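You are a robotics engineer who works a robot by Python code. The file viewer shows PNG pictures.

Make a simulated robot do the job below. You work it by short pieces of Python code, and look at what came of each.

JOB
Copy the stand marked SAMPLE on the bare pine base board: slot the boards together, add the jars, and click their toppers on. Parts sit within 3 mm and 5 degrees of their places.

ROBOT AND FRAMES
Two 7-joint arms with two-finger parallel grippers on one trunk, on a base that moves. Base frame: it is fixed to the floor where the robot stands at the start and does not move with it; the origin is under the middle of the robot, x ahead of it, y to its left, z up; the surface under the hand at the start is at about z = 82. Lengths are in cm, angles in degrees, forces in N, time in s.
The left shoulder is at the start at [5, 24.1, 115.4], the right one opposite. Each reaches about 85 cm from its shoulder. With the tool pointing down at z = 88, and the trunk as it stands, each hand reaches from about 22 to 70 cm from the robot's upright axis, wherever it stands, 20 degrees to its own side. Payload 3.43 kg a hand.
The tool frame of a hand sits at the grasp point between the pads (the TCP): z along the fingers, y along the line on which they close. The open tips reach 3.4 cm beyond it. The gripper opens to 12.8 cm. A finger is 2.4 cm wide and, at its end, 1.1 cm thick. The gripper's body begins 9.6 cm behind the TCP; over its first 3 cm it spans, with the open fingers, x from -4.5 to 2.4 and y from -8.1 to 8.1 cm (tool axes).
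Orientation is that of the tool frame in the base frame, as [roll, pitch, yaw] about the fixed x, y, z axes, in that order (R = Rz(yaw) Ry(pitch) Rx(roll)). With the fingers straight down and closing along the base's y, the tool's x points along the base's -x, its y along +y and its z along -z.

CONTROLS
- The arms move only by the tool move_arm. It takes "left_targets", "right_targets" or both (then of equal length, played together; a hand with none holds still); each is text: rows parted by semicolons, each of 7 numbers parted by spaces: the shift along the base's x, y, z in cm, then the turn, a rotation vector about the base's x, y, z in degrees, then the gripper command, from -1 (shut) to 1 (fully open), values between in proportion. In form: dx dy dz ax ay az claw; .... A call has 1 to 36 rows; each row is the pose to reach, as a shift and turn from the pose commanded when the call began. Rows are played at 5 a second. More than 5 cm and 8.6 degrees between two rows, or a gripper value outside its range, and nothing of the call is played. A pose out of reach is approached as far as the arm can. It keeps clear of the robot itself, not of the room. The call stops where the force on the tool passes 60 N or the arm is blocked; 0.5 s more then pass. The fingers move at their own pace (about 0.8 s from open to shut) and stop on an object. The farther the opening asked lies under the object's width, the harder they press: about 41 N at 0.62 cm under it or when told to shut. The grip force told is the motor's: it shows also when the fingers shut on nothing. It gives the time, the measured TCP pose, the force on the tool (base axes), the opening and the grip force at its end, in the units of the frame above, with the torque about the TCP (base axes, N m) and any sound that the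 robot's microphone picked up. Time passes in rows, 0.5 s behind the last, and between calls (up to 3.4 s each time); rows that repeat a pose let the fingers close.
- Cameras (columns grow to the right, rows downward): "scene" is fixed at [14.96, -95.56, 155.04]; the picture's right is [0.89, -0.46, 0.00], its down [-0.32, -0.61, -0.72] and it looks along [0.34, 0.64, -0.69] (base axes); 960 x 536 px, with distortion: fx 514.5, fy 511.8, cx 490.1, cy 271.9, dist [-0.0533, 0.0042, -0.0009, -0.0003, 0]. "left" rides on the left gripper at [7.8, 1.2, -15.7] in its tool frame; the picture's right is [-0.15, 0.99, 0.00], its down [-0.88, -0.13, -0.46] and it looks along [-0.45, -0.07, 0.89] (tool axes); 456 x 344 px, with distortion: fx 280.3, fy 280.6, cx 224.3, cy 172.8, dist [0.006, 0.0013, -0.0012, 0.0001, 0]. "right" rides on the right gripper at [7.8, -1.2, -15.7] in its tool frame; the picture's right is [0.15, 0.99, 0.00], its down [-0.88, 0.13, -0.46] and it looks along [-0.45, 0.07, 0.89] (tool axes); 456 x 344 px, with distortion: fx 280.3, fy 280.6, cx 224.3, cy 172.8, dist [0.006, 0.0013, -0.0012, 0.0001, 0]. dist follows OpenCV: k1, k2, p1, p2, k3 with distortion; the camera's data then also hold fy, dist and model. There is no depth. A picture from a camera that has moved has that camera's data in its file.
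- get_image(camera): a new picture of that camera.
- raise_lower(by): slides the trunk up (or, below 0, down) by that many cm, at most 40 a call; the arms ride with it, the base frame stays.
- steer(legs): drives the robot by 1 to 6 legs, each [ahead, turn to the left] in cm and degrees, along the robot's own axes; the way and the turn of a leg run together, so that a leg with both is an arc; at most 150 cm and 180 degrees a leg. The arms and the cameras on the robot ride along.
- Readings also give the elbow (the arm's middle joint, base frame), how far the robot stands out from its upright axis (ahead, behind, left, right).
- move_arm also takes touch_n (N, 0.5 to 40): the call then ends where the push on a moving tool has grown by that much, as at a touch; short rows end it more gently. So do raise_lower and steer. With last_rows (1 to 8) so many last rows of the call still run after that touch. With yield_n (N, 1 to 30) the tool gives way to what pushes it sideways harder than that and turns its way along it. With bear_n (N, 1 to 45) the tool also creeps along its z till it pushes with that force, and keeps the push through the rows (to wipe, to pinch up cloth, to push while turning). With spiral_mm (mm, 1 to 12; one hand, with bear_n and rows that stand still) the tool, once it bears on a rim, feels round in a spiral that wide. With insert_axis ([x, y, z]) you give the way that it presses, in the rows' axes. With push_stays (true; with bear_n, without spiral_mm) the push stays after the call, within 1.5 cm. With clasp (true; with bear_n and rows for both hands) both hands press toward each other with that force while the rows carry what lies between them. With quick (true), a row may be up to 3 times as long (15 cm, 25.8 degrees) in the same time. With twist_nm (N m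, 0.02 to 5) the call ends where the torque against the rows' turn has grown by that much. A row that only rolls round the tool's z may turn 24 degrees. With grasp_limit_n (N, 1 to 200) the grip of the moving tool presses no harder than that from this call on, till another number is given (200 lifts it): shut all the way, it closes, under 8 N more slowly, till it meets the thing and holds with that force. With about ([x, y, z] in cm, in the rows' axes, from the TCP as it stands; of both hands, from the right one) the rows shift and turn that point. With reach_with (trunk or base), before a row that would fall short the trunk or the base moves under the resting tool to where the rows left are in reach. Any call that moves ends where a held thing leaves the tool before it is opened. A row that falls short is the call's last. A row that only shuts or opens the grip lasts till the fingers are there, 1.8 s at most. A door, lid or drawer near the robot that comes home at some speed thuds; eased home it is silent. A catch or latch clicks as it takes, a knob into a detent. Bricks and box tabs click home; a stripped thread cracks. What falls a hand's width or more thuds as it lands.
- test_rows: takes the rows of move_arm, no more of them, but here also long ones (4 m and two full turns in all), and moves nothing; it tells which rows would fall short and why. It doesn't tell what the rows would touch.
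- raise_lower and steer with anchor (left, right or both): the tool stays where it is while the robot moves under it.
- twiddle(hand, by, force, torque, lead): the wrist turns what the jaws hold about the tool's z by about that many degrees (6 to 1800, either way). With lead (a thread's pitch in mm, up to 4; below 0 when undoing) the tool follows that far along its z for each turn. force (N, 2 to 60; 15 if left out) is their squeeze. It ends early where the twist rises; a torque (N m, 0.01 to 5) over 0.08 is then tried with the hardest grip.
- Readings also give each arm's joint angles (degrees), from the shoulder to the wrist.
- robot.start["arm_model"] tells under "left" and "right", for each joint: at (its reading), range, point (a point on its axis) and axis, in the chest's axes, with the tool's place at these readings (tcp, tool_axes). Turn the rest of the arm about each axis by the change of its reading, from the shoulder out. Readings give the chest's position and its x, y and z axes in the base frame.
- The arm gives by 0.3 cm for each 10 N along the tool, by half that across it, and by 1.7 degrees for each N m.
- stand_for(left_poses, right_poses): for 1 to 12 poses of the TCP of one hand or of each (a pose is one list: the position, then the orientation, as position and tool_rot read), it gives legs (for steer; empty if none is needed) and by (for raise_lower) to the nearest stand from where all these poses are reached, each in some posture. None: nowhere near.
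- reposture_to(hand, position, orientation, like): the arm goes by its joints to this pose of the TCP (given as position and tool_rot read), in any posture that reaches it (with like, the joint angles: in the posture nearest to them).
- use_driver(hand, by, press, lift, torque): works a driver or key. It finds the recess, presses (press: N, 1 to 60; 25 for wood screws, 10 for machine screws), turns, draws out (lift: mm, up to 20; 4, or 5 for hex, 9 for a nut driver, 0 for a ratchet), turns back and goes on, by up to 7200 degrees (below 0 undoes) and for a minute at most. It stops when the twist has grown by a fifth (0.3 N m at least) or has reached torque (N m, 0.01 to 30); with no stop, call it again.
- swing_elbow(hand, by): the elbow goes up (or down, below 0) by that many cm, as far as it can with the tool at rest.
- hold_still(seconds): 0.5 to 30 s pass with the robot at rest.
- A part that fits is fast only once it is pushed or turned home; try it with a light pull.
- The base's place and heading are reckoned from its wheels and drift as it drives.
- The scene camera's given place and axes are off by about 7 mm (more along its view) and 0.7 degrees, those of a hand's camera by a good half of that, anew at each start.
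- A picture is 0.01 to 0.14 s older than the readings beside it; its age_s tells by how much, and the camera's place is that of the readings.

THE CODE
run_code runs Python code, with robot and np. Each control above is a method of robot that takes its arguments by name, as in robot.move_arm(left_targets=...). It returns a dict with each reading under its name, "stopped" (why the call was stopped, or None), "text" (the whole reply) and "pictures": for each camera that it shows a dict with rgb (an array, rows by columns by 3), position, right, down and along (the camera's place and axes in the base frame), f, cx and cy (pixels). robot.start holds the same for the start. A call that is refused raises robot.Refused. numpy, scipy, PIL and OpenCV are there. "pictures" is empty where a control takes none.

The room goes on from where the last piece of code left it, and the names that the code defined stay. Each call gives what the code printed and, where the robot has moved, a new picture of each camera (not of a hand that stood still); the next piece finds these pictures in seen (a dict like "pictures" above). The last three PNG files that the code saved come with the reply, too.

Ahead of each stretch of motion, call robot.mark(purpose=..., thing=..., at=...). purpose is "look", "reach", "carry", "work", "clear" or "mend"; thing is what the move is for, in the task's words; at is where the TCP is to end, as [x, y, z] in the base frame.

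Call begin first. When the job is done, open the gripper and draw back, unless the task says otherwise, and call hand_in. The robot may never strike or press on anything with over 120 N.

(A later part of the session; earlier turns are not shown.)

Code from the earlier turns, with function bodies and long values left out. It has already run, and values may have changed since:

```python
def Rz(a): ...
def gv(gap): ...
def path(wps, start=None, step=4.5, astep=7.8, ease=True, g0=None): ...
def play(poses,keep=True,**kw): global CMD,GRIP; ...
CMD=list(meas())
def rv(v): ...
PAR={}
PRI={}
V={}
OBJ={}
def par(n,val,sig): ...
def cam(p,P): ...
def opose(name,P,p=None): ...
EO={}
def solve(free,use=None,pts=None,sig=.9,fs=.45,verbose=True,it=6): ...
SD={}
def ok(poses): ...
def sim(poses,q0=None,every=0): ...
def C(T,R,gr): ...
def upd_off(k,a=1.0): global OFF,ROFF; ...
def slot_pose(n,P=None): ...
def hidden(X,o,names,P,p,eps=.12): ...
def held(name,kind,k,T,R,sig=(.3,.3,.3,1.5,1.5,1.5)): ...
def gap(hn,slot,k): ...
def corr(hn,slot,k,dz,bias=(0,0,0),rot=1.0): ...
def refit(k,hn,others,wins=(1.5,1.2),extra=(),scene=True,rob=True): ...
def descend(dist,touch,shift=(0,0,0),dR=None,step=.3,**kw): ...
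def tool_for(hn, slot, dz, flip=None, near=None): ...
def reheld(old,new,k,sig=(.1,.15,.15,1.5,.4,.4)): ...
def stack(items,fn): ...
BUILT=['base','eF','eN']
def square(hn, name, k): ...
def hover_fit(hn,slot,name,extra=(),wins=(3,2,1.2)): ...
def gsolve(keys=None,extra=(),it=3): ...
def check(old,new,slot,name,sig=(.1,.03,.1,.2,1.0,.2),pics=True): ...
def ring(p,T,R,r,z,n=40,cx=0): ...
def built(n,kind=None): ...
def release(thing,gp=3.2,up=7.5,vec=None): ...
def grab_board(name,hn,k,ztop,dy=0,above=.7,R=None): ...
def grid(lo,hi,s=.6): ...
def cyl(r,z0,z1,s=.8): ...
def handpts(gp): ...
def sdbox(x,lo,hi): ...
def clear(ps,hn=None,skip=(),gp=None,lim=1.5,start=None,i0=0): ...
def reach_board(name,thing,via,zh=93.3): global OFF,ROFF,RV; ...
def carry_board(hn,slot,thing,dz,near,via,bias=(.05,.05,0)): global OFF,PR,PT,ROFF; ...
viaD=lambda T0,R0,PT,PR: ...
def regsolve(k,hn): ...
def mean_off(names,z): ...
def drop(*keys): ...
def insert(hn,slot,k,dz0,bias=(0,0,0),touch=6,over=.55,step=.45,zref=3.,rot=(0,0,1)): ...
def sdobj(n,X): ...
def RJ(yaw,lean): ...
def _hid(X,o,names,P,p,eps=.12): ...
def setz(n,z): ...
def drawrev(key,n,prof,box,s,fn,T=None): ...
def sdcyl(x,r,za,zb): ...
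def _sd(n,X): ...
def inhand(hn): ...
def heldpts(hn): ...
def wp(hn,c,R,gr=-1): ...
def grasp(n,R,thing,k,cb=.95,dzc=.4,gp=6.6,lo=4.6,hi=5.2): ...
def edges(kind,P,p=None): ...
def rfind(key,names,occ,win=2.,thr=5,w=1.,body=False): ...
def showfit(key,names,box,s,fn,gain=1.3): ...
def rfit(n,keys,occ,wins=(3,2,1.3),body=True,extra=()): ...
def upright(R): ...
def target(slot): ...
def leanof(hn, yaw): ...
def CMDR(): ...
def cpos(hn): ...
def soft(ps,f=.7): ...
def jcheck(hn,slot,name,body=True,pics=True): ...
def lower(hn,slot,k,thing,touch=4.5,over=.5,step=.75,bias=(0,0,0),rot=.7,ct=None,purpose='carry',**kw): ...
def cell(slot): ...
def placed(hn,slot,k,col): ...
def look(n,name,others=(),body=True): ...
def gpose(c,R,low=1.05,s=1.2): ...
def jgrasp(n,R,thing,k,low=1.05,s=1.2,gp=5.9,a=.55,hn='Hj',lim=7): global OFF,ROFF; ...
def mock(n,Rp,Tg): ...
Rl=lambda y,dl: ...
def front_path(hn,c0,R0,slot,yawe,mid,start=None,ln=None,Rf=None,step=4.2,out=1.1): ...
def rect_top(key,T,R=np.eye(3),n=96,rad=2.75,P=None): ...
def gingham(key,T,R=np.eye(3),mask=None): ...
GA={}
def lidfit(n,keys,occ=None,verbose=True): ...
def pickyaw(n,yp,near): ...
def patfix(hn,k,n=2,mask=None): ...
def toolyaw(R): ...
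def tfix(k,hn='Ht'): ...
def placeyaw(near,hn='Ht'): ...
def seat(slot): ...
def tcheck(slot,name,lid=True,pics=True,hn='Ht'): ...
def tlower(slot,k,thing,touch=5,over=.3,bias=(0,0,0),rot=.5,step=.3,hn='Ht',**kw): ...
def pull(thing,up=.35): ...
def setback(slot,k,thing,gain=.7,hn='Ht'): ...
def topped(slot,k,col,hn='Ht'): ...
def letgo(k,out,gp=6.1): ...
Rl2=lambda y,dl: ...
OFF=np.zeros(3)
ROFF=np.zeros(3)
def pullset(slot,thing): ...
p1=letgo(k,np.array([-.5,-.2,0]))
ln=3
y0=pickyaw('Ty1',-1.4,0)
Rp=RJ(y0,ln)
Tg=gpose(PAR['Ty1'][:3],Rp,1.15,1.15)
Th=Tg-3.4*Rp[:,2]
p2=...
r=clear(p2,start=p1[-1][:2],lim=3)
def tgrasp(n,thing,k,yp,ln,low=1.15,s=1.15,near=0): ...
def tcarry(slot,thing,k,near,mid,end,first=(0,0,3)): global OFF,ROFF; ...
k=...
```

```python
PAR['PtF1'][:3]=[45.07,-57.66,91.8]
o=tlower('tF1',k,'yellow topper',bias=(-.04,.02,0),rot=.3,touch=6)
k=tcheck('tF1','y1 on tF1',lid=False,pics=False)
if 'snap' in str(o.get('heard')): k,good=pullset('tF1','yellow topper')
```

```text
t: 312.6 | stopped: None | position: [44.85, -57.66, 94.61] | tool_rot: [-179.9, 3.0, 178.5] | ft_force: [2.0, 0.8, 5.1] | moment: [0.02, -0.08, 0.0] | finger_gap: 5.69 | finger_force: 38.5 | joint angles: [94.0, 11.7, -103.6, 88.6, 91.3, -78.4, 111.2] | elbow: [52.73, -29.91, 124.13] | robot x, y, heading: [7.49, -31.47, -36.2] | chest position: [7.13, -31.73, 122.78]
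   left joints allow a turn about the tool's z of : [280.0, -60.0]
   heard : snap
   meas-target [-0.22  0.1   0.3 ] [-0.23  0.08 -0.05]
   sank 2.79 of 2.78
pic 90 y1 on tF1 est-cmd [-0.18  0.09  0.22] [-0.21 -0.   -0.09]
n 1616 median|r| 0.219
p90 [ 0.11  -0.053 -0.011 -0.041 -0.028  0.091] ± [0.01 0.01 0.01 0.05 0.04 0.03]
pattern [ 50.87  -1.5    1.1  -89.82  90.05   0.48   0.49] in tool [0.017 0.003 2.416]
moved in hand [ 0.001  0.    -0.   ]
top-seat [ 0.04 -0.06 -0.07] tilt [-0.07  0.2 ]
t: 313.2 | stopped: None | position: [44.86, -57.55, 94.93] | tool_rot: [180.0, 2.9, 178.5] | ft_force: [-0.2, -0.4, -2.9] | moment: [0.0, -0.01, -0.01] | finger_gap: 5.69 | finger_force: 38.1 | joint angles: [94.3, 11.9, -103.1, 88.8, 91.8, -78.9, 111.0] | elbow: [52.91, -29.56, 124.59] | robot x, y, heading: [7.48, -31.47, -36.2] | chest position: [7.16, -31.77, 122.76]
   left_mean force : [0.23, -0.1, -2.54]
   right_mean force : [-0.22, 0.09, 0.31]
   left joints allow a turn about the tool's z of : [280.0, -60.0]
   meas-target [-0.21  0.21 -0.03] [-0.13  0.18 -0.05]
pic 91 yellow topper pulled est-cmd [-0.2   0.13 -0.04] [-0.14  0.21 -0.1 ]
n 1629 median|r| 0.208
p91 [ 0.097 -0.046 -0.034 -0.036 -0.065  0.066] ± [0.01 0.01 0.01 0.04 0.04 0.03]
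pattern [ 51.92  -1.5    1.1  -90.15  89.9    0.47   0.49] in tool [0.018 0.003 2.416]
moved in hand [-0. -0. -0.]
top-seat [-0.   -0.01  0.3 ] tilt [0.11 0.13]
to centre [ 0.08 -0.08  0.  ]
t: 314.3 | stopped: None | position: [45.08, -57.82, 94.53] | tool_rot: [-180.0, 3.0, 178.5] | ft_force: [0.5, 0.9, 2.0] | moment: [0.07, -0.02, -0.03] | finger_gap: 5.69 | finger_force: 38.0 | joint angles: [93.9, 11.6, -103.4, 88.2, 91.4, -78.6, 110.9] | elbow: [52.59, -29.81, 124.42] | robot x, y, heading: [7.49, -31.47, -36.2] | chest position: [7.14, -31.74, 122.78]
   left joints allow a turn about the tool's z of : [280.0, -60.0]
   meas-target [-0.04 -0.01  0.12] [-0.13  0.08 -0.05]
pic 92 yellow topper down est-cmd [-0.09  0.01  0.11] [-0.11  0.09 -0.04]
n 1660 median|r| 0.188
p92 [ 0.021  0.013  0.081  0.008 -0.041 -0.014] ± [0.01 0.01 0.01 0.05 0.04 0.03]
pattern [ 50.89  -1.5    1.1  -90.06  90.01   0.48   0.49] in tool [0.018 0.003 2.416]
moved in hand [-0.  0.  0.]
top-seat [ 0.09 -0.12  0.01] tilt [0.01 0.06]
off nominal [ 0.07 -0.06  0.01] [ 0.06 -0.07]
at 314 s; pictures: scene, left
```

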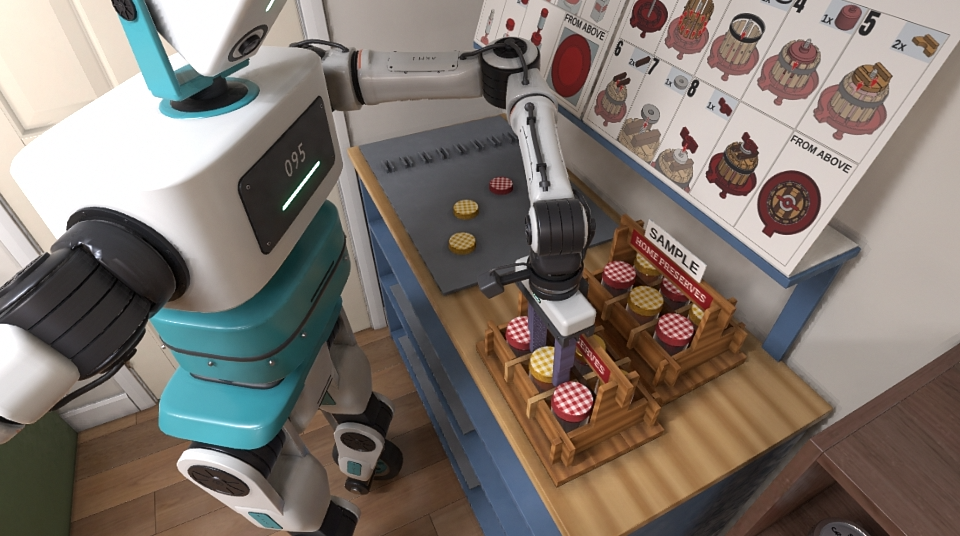

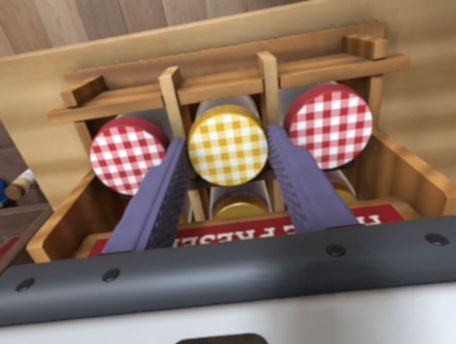

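```python
topped('tF1',k,'y')
p1=letgo(k,np.array([-.9,.3,0]),gp=6.08);clear(p1,lim=.8)
ln=-7;y0=pickyaw('Ty2',20,0);Rp=RJ(y0,ln);Tg=gpose(PAR['Ty2'][:3],Rp,1.2,1.2);Th=Tg-3.4*Rp[:,2]
p2=path([((41,-49,98.6),RJ(-1,2),gv(6.08)),((43.5,-39,98),RJ(0,-1),gv(6.08)),((53,-26,95),RJ(0,-5),gv(7)),((55.6,-10,91.3),Rp,gv(7)),C(Th,Rp,gv(7))],start=p1[-1][:2],g0=gv(6.08))
q=sim(p1+p2);r=clear(p2,start=p1[-1][:2],lim=3)
assert all(v[0]>1.5 for v in r.values()) and ok(p1+p2)
robot.mark(purpose='clear',thing='yellow topper',at=p1[-1][0].tolist());play(p1)
robot.mark(purpose='reach',thing='yellow topper',at=Th.tolist());play(soft(p2))
k=look('Ty2','over y2');GA['Ty2']=patfix('Ty2',k)
```

```text
tF1 off nominal [ 0.07 -0.06  0.01] [ 0.06 -0.07]
CLEAR 3 {('fing', 'PtF0'): (0.55, 0), ('fing', 'PtF1'): (0.48, 0), ('fing', 'PtF2'): (0.53, 0), ('fing', 'QtF0'): (0.28, 0), ('fing', 'QtF2'): (0.26, 0), ('fing', 'QtF1'): (0.21, 0)}
SIM n 17 err 0.0 margins [69. 35. 35. 14. 69. 32. 48.] end [  96.  107. -112.  117.   86.  -81.   48.] elbow xmax 56.0 zmin 121.0 maxstep 11.0
CLEAR 14 {('fing', 'PtF1'): (2.81, 0), ('fing', 'PtF2'): (2.89, 0), ('fing', 'QtF0'): (2.75, 0), ('fing', 'QtF2'): (2.36, 0), ('fing', 'QtF1'): (2.41, 0), ('fing', 'eN'): (2.32, 4), ('fing', 'Ty2'): (2.4, 13)}
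TEST 17 every row is in reach
t: 315.5 | stopped: None | position: [43.79, -57.5, 97.9] | tool_rot: [179.7, 3.2, 178.5] | ft_force: [-0.1, 0.7, -0.4] | moment: [-0.01, -0.02, -0.02] | finger_gap: 6.1 | finger_force: 0.0 | joint angles: [97.3, 11.6, -101.3, 90.7, 94.2, -81.7, 112.9] | elbow: [52.93, -29.8, 126.63] | robot x, y, heading: [7.49, -31.47, -36.2] | chest position: [7.01, -31.72, 122.94]
   left joints allow a turn about the tool's z of : [280.0, -60.0]
   meas-target [-0.23  0.01 -0.04] [ 0.16 -0.13 -0.03]
t: 319.0 | stopped: None | position: [55.8, -6.55, 90.1] | tool_rot: [-179.8, -7.0, -178.6] | ft_force: [-0.1, -0.4, -0.8] | moment: [0.03, -0.02, -0.01] | finger_gap: 7.03 | finger_force: 0.0 | joint angles: [93.8, 106.7, -110.9, 116.5, 86.6, -79.8, 47.3] | elbow: [37.59, 13.59, 121.26] | robot x, y, heading: [7.49, -31.47, -36.2] | chest position: [7.05, -31.78, 122.65]
   left joints allow a turn about the tool's z of : [220.0, -120.0]
   meas-target [-0.04  0.1   0.01] [-0.2  -0.   -0.01]
pic 93 over y2 est-cmd [-0.11  0.05  0.03] [-0.14  0.08 -0.14]
n 102 median|r| 0.159
Ty2 [54.977 -6.759 84.41  -0.     0.     0.   ] ± [0.02 0.02 0.03 0.01 0.01 0.01]
in tool [ 0.05 -0.13  5.76]
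pattern [ 35.32 -20.     1.1   89.98  90.     0.49   0.49] in tool [54.98 -6.76 84.41]
at 319 s; pictures: scene, left, a.png
```

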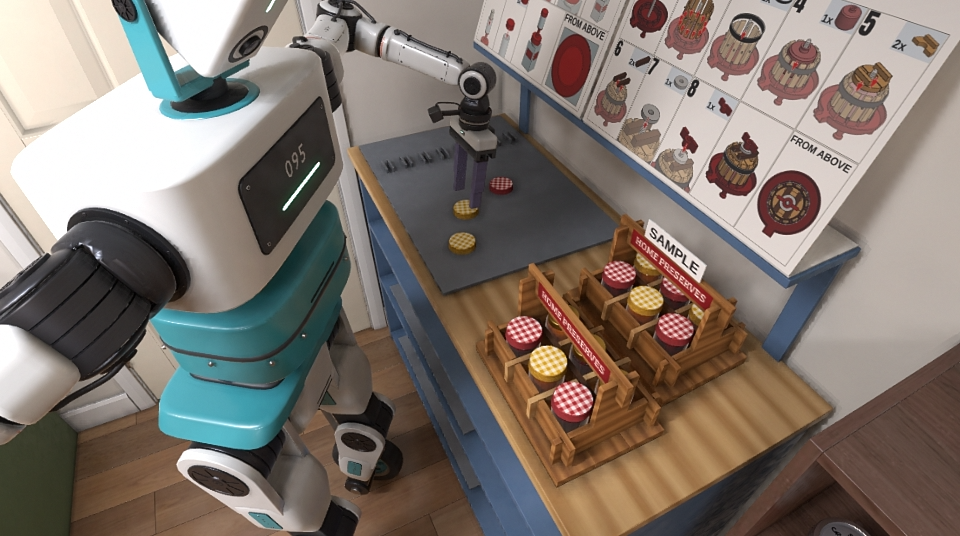

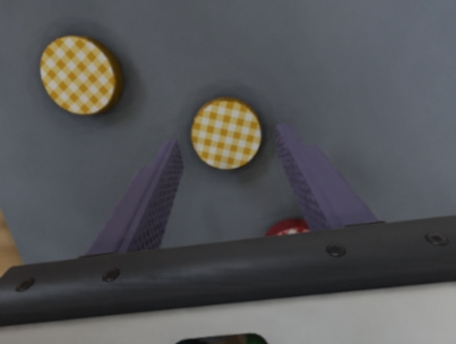

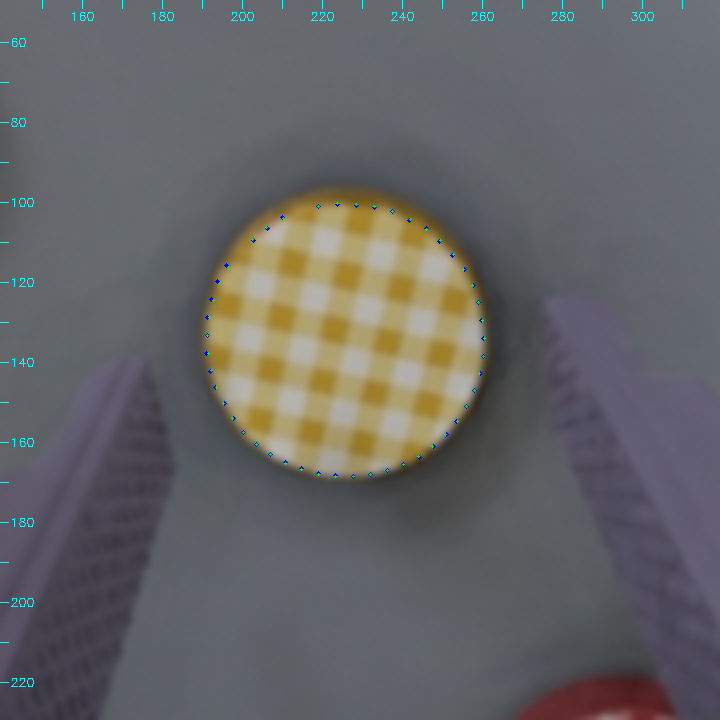

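```python
OBJ['Hold']=dict(OBJ['Ht']);par('Hold',PAR['Ht'],1);OBJ['Hold']['pose']='Hold'
occ=BUILT+['PtB0','PtB1','PtB2','PtF0','PtF1','PtF2']
for n,keys in(('PtB0',['57','58','61','62','73','74','83','84','86']),('PtB1',['61','62','65','66','73','74','77','78','83','84','86']),('PtB2',['65','69','70','77','78','79'])):
    PRI[n]=(np.r_[PAR[n][:2],91.8,0,0,0],np.array([.2,.2,.02,.01,.01,.01]));res=[]
    for key in keys:
        for win in(2,1.3):
            rfind(key,[n],occ+(['Hold'] if int(key)>75 else []),win=win)
            if (key,n) in EO: solve([n],use=[(key,n)],it=3,verbose=False)
        if (key,n) in EO: print(n,key,len(EO[(key,n)]['I']),(PAR[n][:3]-cell(n[1:])[0]).round(2),SD[n][:2].round(2))
        PAR[n][:]=PRI[n][0]
    solve([n],use=[(q,n) for q in keys],it=4,verbose=False);print('==',n,PAR[n][:3].round(2),(PAR[n][:3]-cell(n[1:])[0]).round(2))
showfit('62',['PtB0','PtB1'],(10,130,200,290),5,'a.png');showfit('69',['PtB2'],(250,50,360,150),7,'b.png')
```

```text
PtB0 57 26 [-0.08 -0.14 -0.03] [0.04 0.04]
PtB0 58 11 [-0.07 -0.15 -0.03] [0.06 0.08]
PtB0 61 31 [-0.1  -0.17 -0.03] [0.04 0.04]
PtB0 62 26 [-0.14 -0.18 -0.03] [0.04 0.04]
PtB0 73 17 [-0.03 -0.09 -0.03] [0.09 0.04]
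PtB0 74 26 [ 0.01 -0.21 -0.03] [0.1  0.05]
PtB0 83 26 [-0.09 -0.2  -0.03] [0.08 0.04]
PtB0 84 25 [-0.05 -0.22 -0.03] [0.09 0.05]
PtB0 86 24 [-0.07 -0.21 -0.03] [0.09 0.05]
== PtB0 [ 52.07 -65.36  91.81] [-0.1  -0.18 -0.02]
PtB1 61 14 [ 0.14 -0.05 -0.03] [0.04 0.07]
PtB1 62 19 [ 0.08  0.01 -0.03] [0.04 0.05]
PtB1 65 37 [ 0.03  0.03 -0.03] [0.05 0.03]
PtB1 66 25 [ 0.07  0.03 -0.03] [0.07 0.04]
PtB1 73 30 [-0.01  0.04 -0.03] [0.05 0.04]
PtB1 74 17 [ 0.11  0.07 -0.03] [0.08 0.06]
PtB1 77 15 [ 0.07  0.02 -0.03] [0.05 0.06]
PtB1 78 16 [ 0.09  0.03 -0.03] [0.04 0.05]
PtB1 83 28 [ 0.07  0.04 -0.03] [0.06 0.04]
PtB1 84 20 [ 0.09  0.06 -0.03] [0.07 0.05]
PtB1 86 21 [ 0.08  0.06 -0.03] [0.07 0.05]
== PtB1 [ 52.44 -57.87  91.79] [ 0.08  0.04 -0.04]
PtB2 65 34 [-0.09 -0.02 -0.03] [0.06 0.04]
PtB2 69 32 [-0.22 -0.01 -0.03] [0.07 0.06]
PtB2 70 14 [-0.15 -0.09 -0.03] [0.1  0.09]
PtB2 77 9 [-0.11 -0.03 -0.03] [0.09 0.07]
PtB2 78 7 [-0.13  0.01 -0.03] [0.13 0.06]
PtB2 79 6 [-0.14  0.03 -0.03] [0.13 0.06]
== PtB2 [ 52.42 -50.64  91.8 ] [-0.12 -0.01 -0.03]
at 319 s; pictures: a.png, b.png
```

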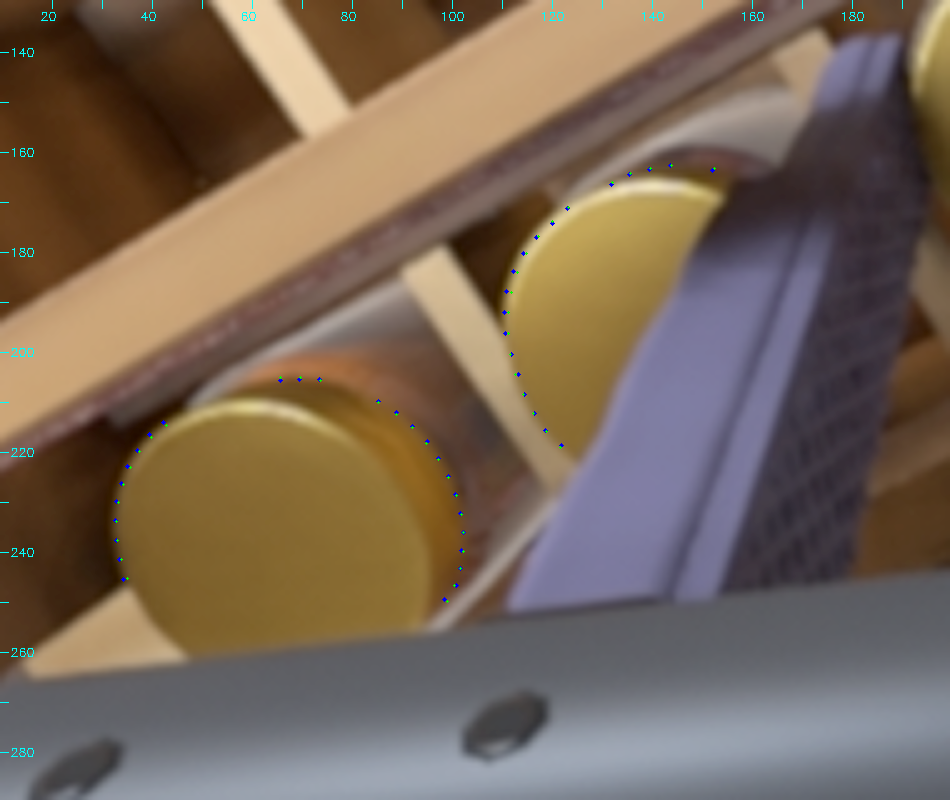

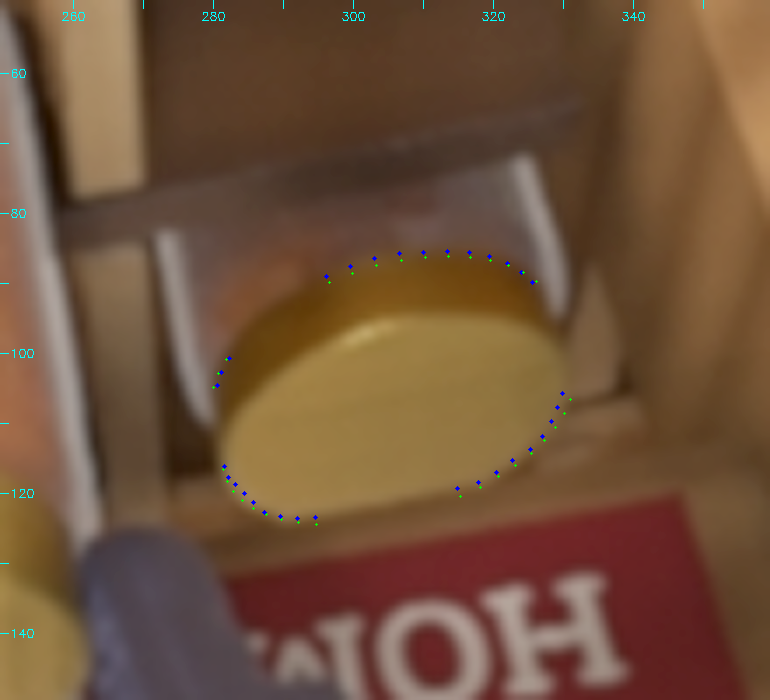

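```python
PAR['PtB0'][:2]=[52.09,-65.35]
_pf0=globals().get('_pf0',patfix)
def patfix(hn,k,n=2,mask=None):
    T,R=opose(hn,PAR,V[k]);Rr=np.linalg.inv(upright(R));p=V[k]
    def m(X,Y):
        Q=np.c_[X.ravel(),Y.ravel(),0*X.ravel()]@Rr.T+T;o=cam(p,PAR)[0];H=np.zeros(len(Q),bool)
        for d in([0,0,0],[.25,0,0],[-.25,0,0],[0,.25,0],[0,-.25,0]): H|=hidden(Q+d,o,['s','eF','eN'],PAR,p)
        if hn[0]!='H': H|=hidden(Q,o,['fing'],PAR,p)
        return ~H.reshape(X.shape)
    return _pf0(hn,k,n,mask=m)
k=tgrasp('Ty2','yellow topper',k,21.5,-7,low=1.2,s=1.2)
k=tcarry('tB0','yellow topper',k,20,[(56.3,-22,92,8,0),(56.8,-38,95.4,13,0),(56.7,-48,95.5,17,0),(55.5,-59,95.3,21,0)],[.75,.55,2.5],first=(.2,-.8,3))
```

```text
CLEAR 3 {('fing', 'Ty2'): (0.41, 2), ('fing', 'table'): (0.39, 2)}
t: 321.9 | stopped: None | position: [55.35, -6.83, 86.91] | tool_rot: [179.6, -7.0, -177.0] | ft_force: [0.1, -1.0, -0.5] | moment: [0.0, 0.01, 0.03] | finger_gap: 5.73 | finger_force: 8.3 | joint angles: [95.5, 104.6, -119.7, 115.0, 83.3, -73.5, 50.4] | elbow: [38.85, 12.86, 121.52] | robot x, y, heading: [7.49, -31.47, -36.2] | chest position: [7.23, -31.65, 123.16]
   left joints allow a turn about the tool's z of : [220.0, -120.0]
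   meas-target [-0.12 -0.06  0.2 ] [ 0.31  0.07 -0.06]
pic 94 Ty2 closed est-cmd [-0.12  0.01  0.15] [ 0.4   0.07 -0.07]
n 82 median|r| 0.154
Ht [ 0.014  0.002 -0.002  0.266  0.258  0.   ] ± [0.02 0.02 0.04 0.82 0.75 0.01]
now at [55.   -6.76 84.41] tilt [ 0.26 -0.27] in tool [ 0.05 -0.    2.48]
pattern [ 33.39 -20.     1.1   89.99  89.97   0.48   0.47] in tool [0.049 0.005 2.474]
[ 0.01  0.   -0.    0.27  0.26  0.  ]
yaw 21.5
CLEAR 3 {('fing', 'eF'): (0.54, 0), ('fing', 's'): (0.57, 0), ('held', 'eF'): (0.26, 1), ('held', 'PtB0'): (-0.59, 2), ('fing', 'PtB0'): (0.28, 2), ('fing', 'PtB1'): (0.93, 2), ('held', 'rB'): (0.88, 2), ('held', 'dF'): (0.82, 2), ('held', 'k'): (0.69, 2)}
SIM n 18 err 0.0 margins [68. 23. 32. 24. 56. 31. 68.] end [  91.   -0. -103.   47.  107.  -80.  103.] elbow xmax 56.0 zmin 121.0 maxstep 11.0
CLEAR 15 {('held', 'eN'): (1.96, 10), ('held', 'PtB1'): (1.52, 14), ('held', 'PtB0'): (1.26, 14), ('fing', 's'): (1.23, 14), ('held', 's'): (1.21, 14), ('fing', 'eF'): (1.37, 14), ('fing', 'PtB0'): (1.89, 14), ('fing', 'PtB1'): (1.86, 14), ('held', 'eF'): (1.0, 14)}
TEST 18 every row is in reach
t: 325.7 | stopped: None | position: [53.01, -64.72, 97.11] | tool_rot: [179.6, -7.1, -158.4] | ft_force: [-0.3, 0.4, 0.2] | moment: [-0.02, 0.02, 0.01] | finger_gap: 5.63 | finger_force: 38.7 | joint angles: [92.4, 1.3, -101.4, 48.3, 106.4, -82.0, 103.0] | elbow: [49.76, -34.78, 123.84] | robot x, y, heading: [7.49, -31.47, -36.2] | chest position: [7.15, -31.62, 122.85]
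   left joints allow a turn about the tool's z of : [270.0, -70.0]
   meas-target [-0.16 -0.02 -0.01] [-0.12  0.07  0.04]
pic 95 yellow topper over tB0 est-cmd [-0.17  0.08 -0.01] [-0.05  0.04  0.04]
n 1726 median|r| 0.211
p95 [-0.014  0.001  0.038 -0.027  0.094 -0.034] ± [0.   0.01 0.02 0.05 0.03 0.03]
PtB0 [ 52.093 -65.342  91.81   -0.     -0.      0.   ] ± [0.05 0.05 0.03 0.01 0.01 0.01]
pattern [24.97 -1.    1.08 89.97 92.38  0.33  0.34] in tool [0.046 0.011 2.474]
moved in hand [0.002 0.007 0.   ]
top-seat [0.56 0.63 2.53] tilt [0.13 0.08]
at 326 s; pictures: scene, left, a.png, b.png
```

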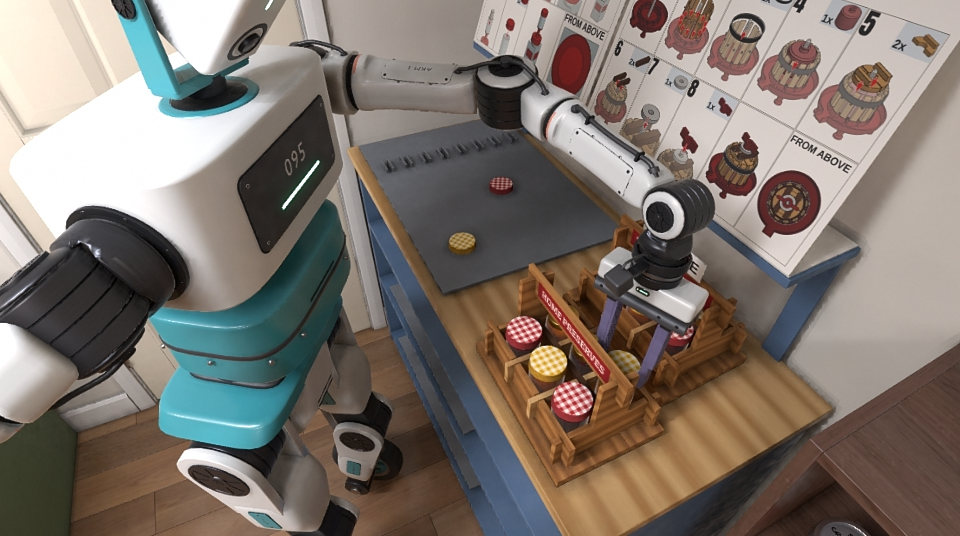

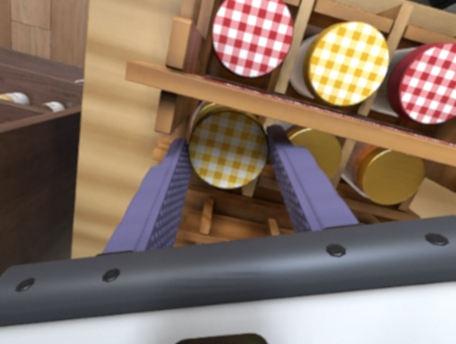

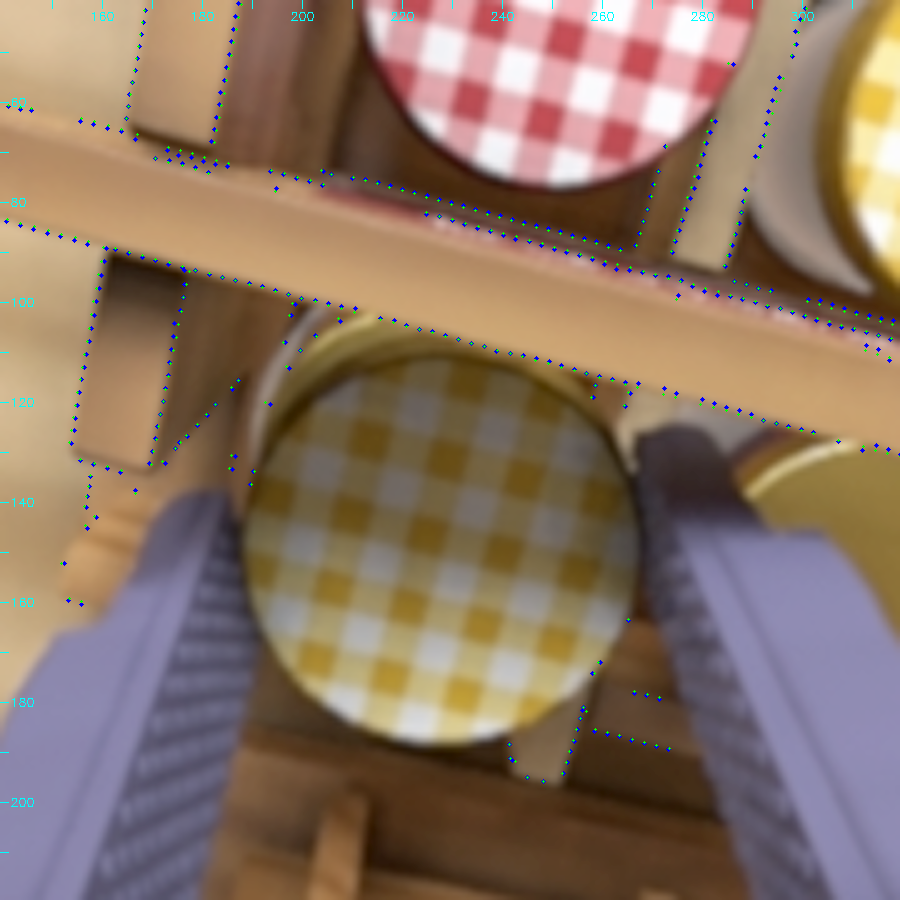

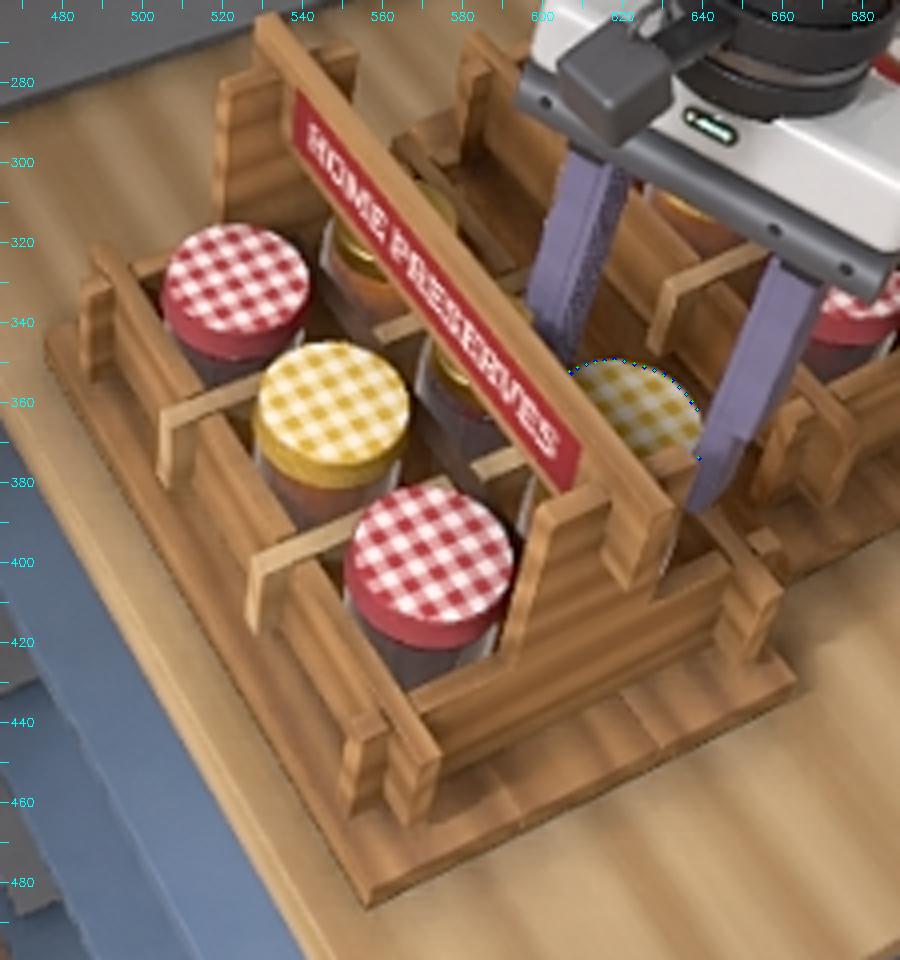

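```python
o=tlower('tB0',k,'yellow topper',bias=(.02,.02,0),rot=.3,touch=6)
k=tcheck('tB0','y2 on tB0',lid=False,pics=False)
if 'snap' in str(o.get('heard')): k,good=pullset('tB0','yellow topper')
```

```text
t: 327.9 | stopped: None | position: [52.53, -65.22, 94.55] | tool_rot: [179.6, -7.1, -158.4] | ft_force: [0.0, 0.4, 2.4] | moment: [-0.02, 0.02, 0.0] | finger_gap: 5.63 | finger_force: 38.5 | joint angles: [89.5, -0.5, -101.6, 46.0, 104.8, -80.1, 102.5] | elbow: [49.13, -35.28, 122.28] | robot x, y, heading: [7.49, -31.47, -36.2] | chest position: [7.12, -31.61, 122.86]
   left joints allow a turn about the tool's z of : [270.0, -70.0]
   heard : snap
   meas-target [-0.11  0.08  0.16] [-0.14  0.11  0.04]
   sank 2.56 of 2.53
pic 96 y2 on tB0 est-cmd [-0.19  0.1   0.17] [-0.09  0.09  0.04]
n 1763 median|r| 0.198
p96 [ 0.034  0.021  0.001 -0.064 -0.023 -0.036] ± [0.   0.   0.02 0.05 0.03 0.03]
pattern [29.   -1.5   1.12 84.51 90.05  0.41  0.41] in tool [0.062 0.018 2.476]
moved in hand [-0.016  0.006 -0.   ]
top-seat [ 0.03  0.05 -0.05] tilt [0.03 0.13]
t: 328.5 | stopped: None | position: [52.42, -65.28, 94.85] | tool_rot: [179.5, -7.1, -158.4] | ft_force: [0.3, -0.2, -2.4] | moment: [0.01, 0.01, 0.03] | finger_gap: 5.63 | finger_force: 38.8 | joint angles: [89.7, -0.4, -101.4, 46.2, 104.8, -80.5, 102.7] | elbow: [49.23, -35.38, 122.56] | robot x, y, heading: [7.49, -31.47, -36.2] | chest position: [7.16, -31.63, 122.85]
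   left_mean force : [0.35, 0.01, -2.62]
   right_mean force : [-0.34, 0.39, 0.29]
   left joints allow a turn about the tool's z of : [270.0, -70.0]
   meas-target [-0.22  0.02 -0.05] [-0.05  0.14  0.03]
pic 97 yellow topper pulled est-cmd [-0.24  0.07 -0.08] [-0.01  0.11  0.04]
n 1750 median|r| 0.196
p97 [ 0.067  0.06  -0.012 -0.028 -0.095 -0.071] ± [0.   0.   0.02 0.05 0.03 0.03]
pattern [26.92 -1.5   1.1  90.21 90.32  0.39  0.41] in tool [0.061 0.019 2.476]
moved in hand [ 0.001  0.001 -0.   ]
top-seat [0.02 0.08 0.19] tilt [-0.02  0.01]
to centre [0.11 0.07 0.  ]
t: 329.6 | stopped: None | position: [52.51, -65.16, 94.53] | tool_rot: [179.6, -7.2, -158.4] | ft_force: [-1.1, 0.5, 2.1] | moment: [0.04, 0.0, 0.01] | finger_gap: 5.63 | finger_force: 38.3 | joint angles: [89.4, -0.3, -101.4, 46.0, 104.6, -80.2, 102.4] | elbow: [49.22, -35.07, 122.23] | robot x, y, heading: [7.49, -31.47, -36.2] | chest position: [7.13, -31.62, 122.86]
   left joints allow a turn about the tool's z of : [270.0, -70.0]
   meas-target [-0.2   0.09  0.18] [-0.18  0.2   0.04]
pic 98 yellow topper down est-cmd [-0.16  0.1   0.17] [-0.11  0.11  0.06]
n 1756 median|r| 0.197
p98 [ 0.044  0.047  0.018 -0.054 -0.026 -0.061] ± [0.   0.   0.02 0.05 0.03 0.03]
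pattern [29.86 -1.5   1.1  92.75 89.73  0.38  0.42] in tool [0.053 0.015 2.475]
moved in hand [ 0.008 -0.004  0.   ]
top-seat [ 0.16  0.13 -0.08] tilt [0.05 0.15]
off nominal [ 0.07 -0.03 -0.09] [ 0.07 -0.05]
at 330 s; pictures: scene, left
```

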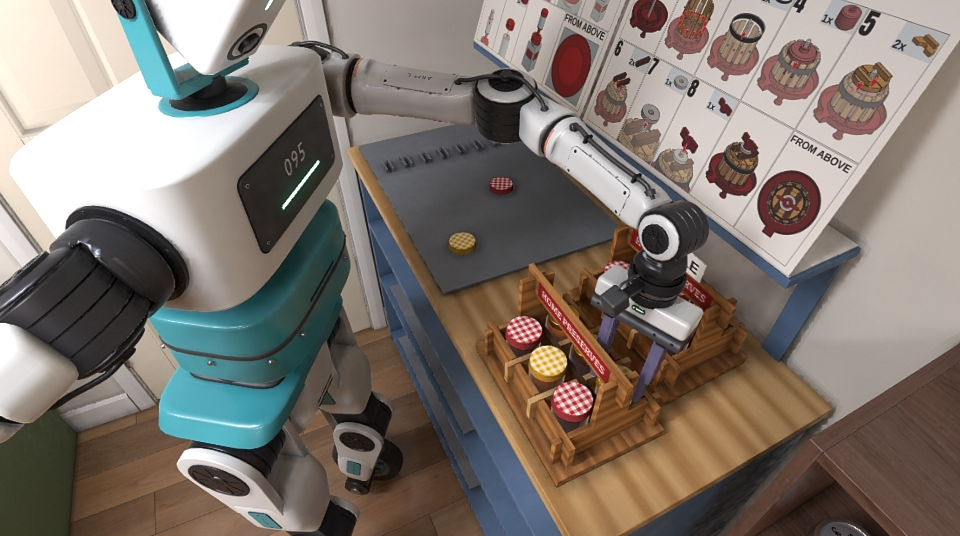

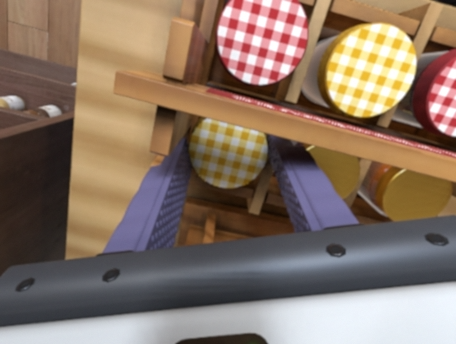

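```python
topped('tB0',k,'y')
def letgo(k,out,gp=6.08):
    T0=CMD[0]+[0,0,.08];R0=CMD[1];zt=R0[:,2]
    return [(T0,R0,gv(gp)),(T0-1.5*zt+[0,0,.2],R0,gv(gp)),(T0-3*zt+[0,0,.4]+out,R0,gv(gp))]
p1=letgo(k,np.array([1.0,.6,0]));upd_off(k);clear([(p[0]+OFF*[1,1,0],p[1],p[2]) for p in p1],lim=.8,start=(CMD[0]+OFF,CMD[1]));OFF=np.zeros(3);ROFF=np.zeros(3)
ln=-10;y0=pickyaw('Ty3',-23,0);Rp=RJ(y0,ln);Tg=gpose(PAR['Ty3'][:3],Rp,1.2,1.15);Th=Tg-3.4*Rp[:,2]
p2=path([((56.5,-56,98.8),RJ(19,-7),gv(6.08)),((56.8,-43,98.3),RJ(16,-8),gv(6.08)),((54,-29,95),RJ(13,-10),gv(7)),((51,-20,91.5),Rp,gv(7)),C(Th,Rp,gv(7))],start=p1[-1][:2],g0=gv(6.08))
q=sim(p1+p2+[(Tg,Rp,0)]);r=clear(p2,start=p1[-1][:2],lim=3)
assert all(v[0]>1.2 for v in r.values()) and ok(p1+p2+[(Tg,Rp,0)])
robot.mark(purpose='clear',thing='yellow topper',at=p1[-1][0].tolist());play(p1)
robot.mark(purpose='reach',thing='yellow topper',at=Th.tolist());play(soft(p2))
k=look('Ty3','over y3');GA['Ty3']=patfix('Ty3',k)
```

```text
tB0 off nominal [ 0.07 -0.03 -0.09] [ 0.07 -0.05]
CLEAR 3 {('fing', 'eF'): (0.8, 0), ('fing', 's'): (0.67, 0), ('fing', 'PtB0'): (0.5, 0), ('fing', 'PtB1'): (0.56, 0), ('fing', 'QtB0'): (0.22, 0)}
SIM n 17 err 0.0 margins [72. 23. 31. 15. 58. 31. 68.] end [  89.   92. -116.  127.   83.  -70.   81.] elbow xmax 56.0 zmin 121.0 maxstep 11.0
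CLEAR 13 {('fing', 'eF'): (2.7, 0), ('fing', 's'): (2.18, 0), ('fing', 'PtB0'): (2.79, 0), ('fing', 'PtB1'): (2.64, 0), ('fing', 'QtB0'): (2.47, 0), ('fing', 'eN'): (1.94, 3), ('fing', 'Ty3'): (2.41, 12)}
TEST 17 every row is in reach
t: 331.2 | stopped: None | position: [53.94, -64.44, 97.76] | tool_rot: [179.6, -7.1, -158.4] | ft_force: [0.5, 0.5, 0.6] | moment: [0.0, -0.01, -0.03] | finger_gap: 6.06 | finger_force: 0.0 | joint angles: [92.5, 1.3, -100.5, 46.2, 106.0, -83.3, 101.1] | elbow: [49.85, -34.48, 123.7] | robot x, y, heading: [7.49, -31.47, -36.2] | chest position: [7.14, -31.63, 122.85]
   left joints allow a turn about the tool's z of : [270.0, -70.0]
   meas-target [-0.12  0.1  -0.05] [-0.14  0.11  0.04]
t: 334.3 | stopped: None | position: [50.07, -17.14, 90.11] | tool_rot: [-179.8, -10.0, -169.4] | ft_force: [0.1, 0.1, 0.8] | moment: [0.01, 0.03, 0.02] | finger_gap: 7.0 | finger_force: 0.0 | joint angles: [90.2, 94.6, -111.0, 128.4, 87.0, -75.4, 79.6] | elbow: [43.29, 10.36, 122.14] | robot x, y, heading: [7.49, -31.47, -36.2] | chest position: [7.14, -31.61, 122.85]
   left joints allow a turn about the tool's z of : [250.0, -90.0]
   meas-target [-0.15  0.07  0.01] [-0.19 -0.04  0.2 ]
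pic 99 over y3 est-cmd [-0.19  0.09  0.03] [-0.09  0.02  0.12]
n 103 median|r| 0.21
Ty3 [ 49.009 -17.418  84.387  -0.      0.      0.   ] ± [0.02 0.02 0.03 0.01 0.01 0.01]
in tool [ 0.03 -0.1   5.84]
pattern [32.92 32.    1.1  89.95 89.94  0.49  0.49] in tool [ 49.01 -17.41  84.39]
at 334 s; pictures: scene, left, a.png
```

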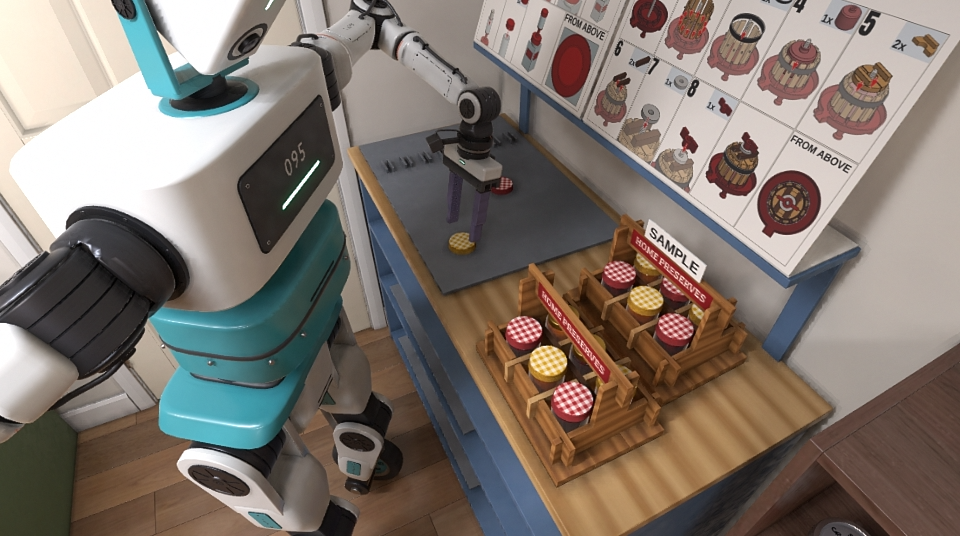

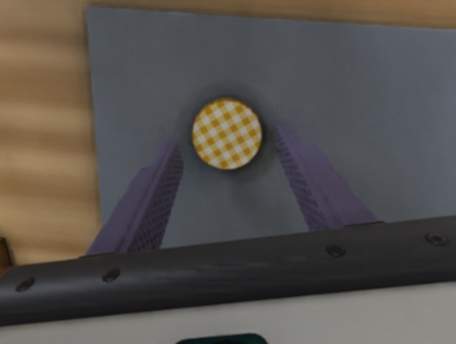

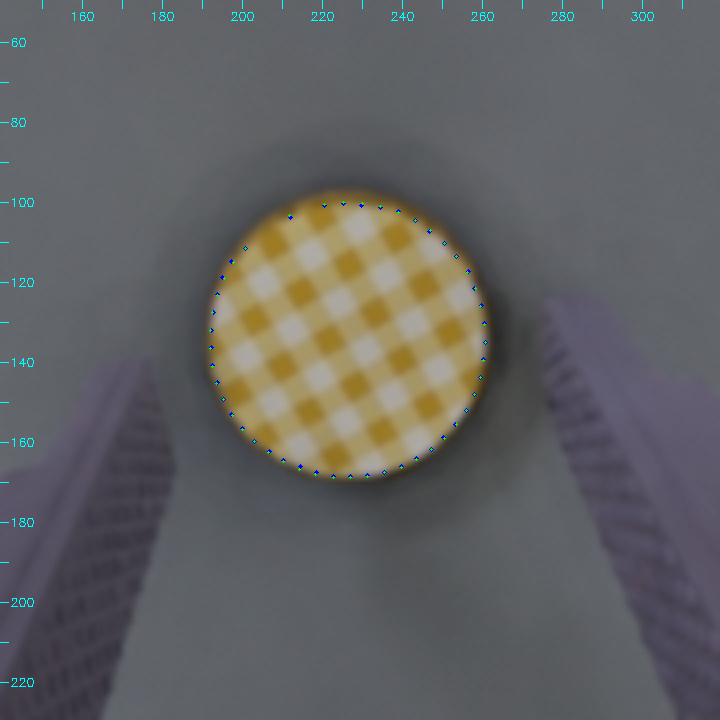

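```python
k=tgrasp('Ty3','yellow topper',k,-23.5,-10,low=1.2,s=1.15)
k=tcarry('tB2','yellow topper',k,-23,[(54,-29,92.5,-2,0),(56.8,-41,95.4,-16,0),(56.7,-48,95.4,-22,0),(55.3,-51,95.1,-23.5,0)],[.8,-.5,2.5],first=(.6,-.8,3))
```

```text
CLEAR 3 {('fing', 'Ty3'): (0.37, 2), ('fing', 'table'): (0.37, 2)}
t: 336.6 | stopped: None | position: [49.52, -17.32, 86.72] | tool_rot: [179.9, -10.0, -170.3] | ft_force: [-0.9, 0.0, 0.4] | moment: [0.03, -0.01, 0.0] | finger_gap: 5.75 | finger_force: 9.9 | joint angles: [85.8, 91.7, -114.1, 126.5, 83.1, -69.0, 80.2] | elbow: [44.19, 9.5, 122.1] | robot x, y, heading: [7.49, -31.47, -36.2] | chest position: [7.15, -31.62, 122.85]
   left joints allow a turn about the tool's z of : [250.0, -90.0]
   meas-target [-0.15  0.04 -0.01] [ 0.04  0.03 -0.17]
pic 100 Ty3 closed est-cmd [-0.12  0.18  0.  ] [ 0.07  0.09 -0.14]
n 86 median|r| 0.243
Ht [-0.004  0.12  -0.012 -0.049  0.378  0.   ] ± [0.02 0.02 0.04 0.8  0.8  0.01]
now at [ 49.   -17.29  84.38] tilt [0.38 0.05] in tool [ 0.14 -0.02  2.41]
pattern [29.9  31.    1.1  89.96 89.7   0.47  0.46] in tool [0.158 0.008 2.405]
[-0.    0.12 -0.01 -0.05  0.38  0.  ]
yaw -22.7
CLEAR 3 {('fing', 'eN'): (0.49, 2), ('fing', 's'): (0.77, 0), ('held', 'eN'): (0.43, 0), ('held', 'PtB2'): (-0.6, 2), ('fing', 'PtB2'): (0.28, 2), ('fing', 'PtB1'): (0.58, 2), ('held', 'rB'): (0.9, 2), ('held', 'dN'): (0.79, 2), ('held', 'k'): (0.68, 2)}
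SIM n 14 err 0.0 margins [74. 48. 36. 16. 60. 27. 91.] end [  91.   25. -101.   81.  102.  -84.   68.] elbow xmax 57.0 zmin 122.0 maxstep 8.0
CLEAR 11 {('held', 'eN'): (1.11, 10), ('held', 'PtB2'): (1.27, 10), ('fing', 'PtB1'): (1.65, 10), ('held', 's'): (1.23, 10), ('fing', 'eN'): (1.41, 10), ('fing', 's'): (1.48, 10), ('fing', 'PtB2'): (1.86, 10), ('held', 'PtB1'): (1.93, 10)}
TEST 14 every row is in reach
t: 339.5 | stopped: None | position: [53.6, -51.26, 97.15] | tool_rot: [179.9, -10.0, 157.1] | ft_force: [0.9, 0.3, -0.2] | moment: [-0.02, 0.0, -0.03] | finger_gap: 5.66 | finger_force: 40.1 | joint angles: [95.1, 24.6, -102.3, 79.4, 105.7, -85.1, 65.8] | elbow: [55.36, -23.29, 124.88] | robot x, y, heading: [7.49, -31.47, -36.2] | chest position: [7.18, -31.77, 122.75]
   left joints allow a turn about the tool's z of : [240.0, -110.0]
   meas-target [-0.15  0.11  0.14] [-0.05 -0.04 -0.21]
pic 101 yellow topper over tB2 est-cmd [-0.16  0.11  0.12] [-0.   -0.05 -0.24]
n 1569 median|r| 0.195
p101 [ 0.089 -0.059  0.034  0.004  0.1   -0.   ] ± [0.01 0.01 0.02 0.04 0.04 0.03]
PtB2 [ 52.4   -50.651  91.796  -0.      0.      0.   ] ± [0.03 0.04 0.03 0.01 0.01 0.01]
pattern [25.14 -1.5   1.08 89.66 91.62  0.33  0.35] in tool [0.16  0.012 2.405]
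moved in hand [-0.003  0.004 -0.   ]
top-seat [ 0.75 -0.43  2.65] tilt [ 0.05 -0.  ]
at 339 s; pictures: scene, left, a.png, b.png
```

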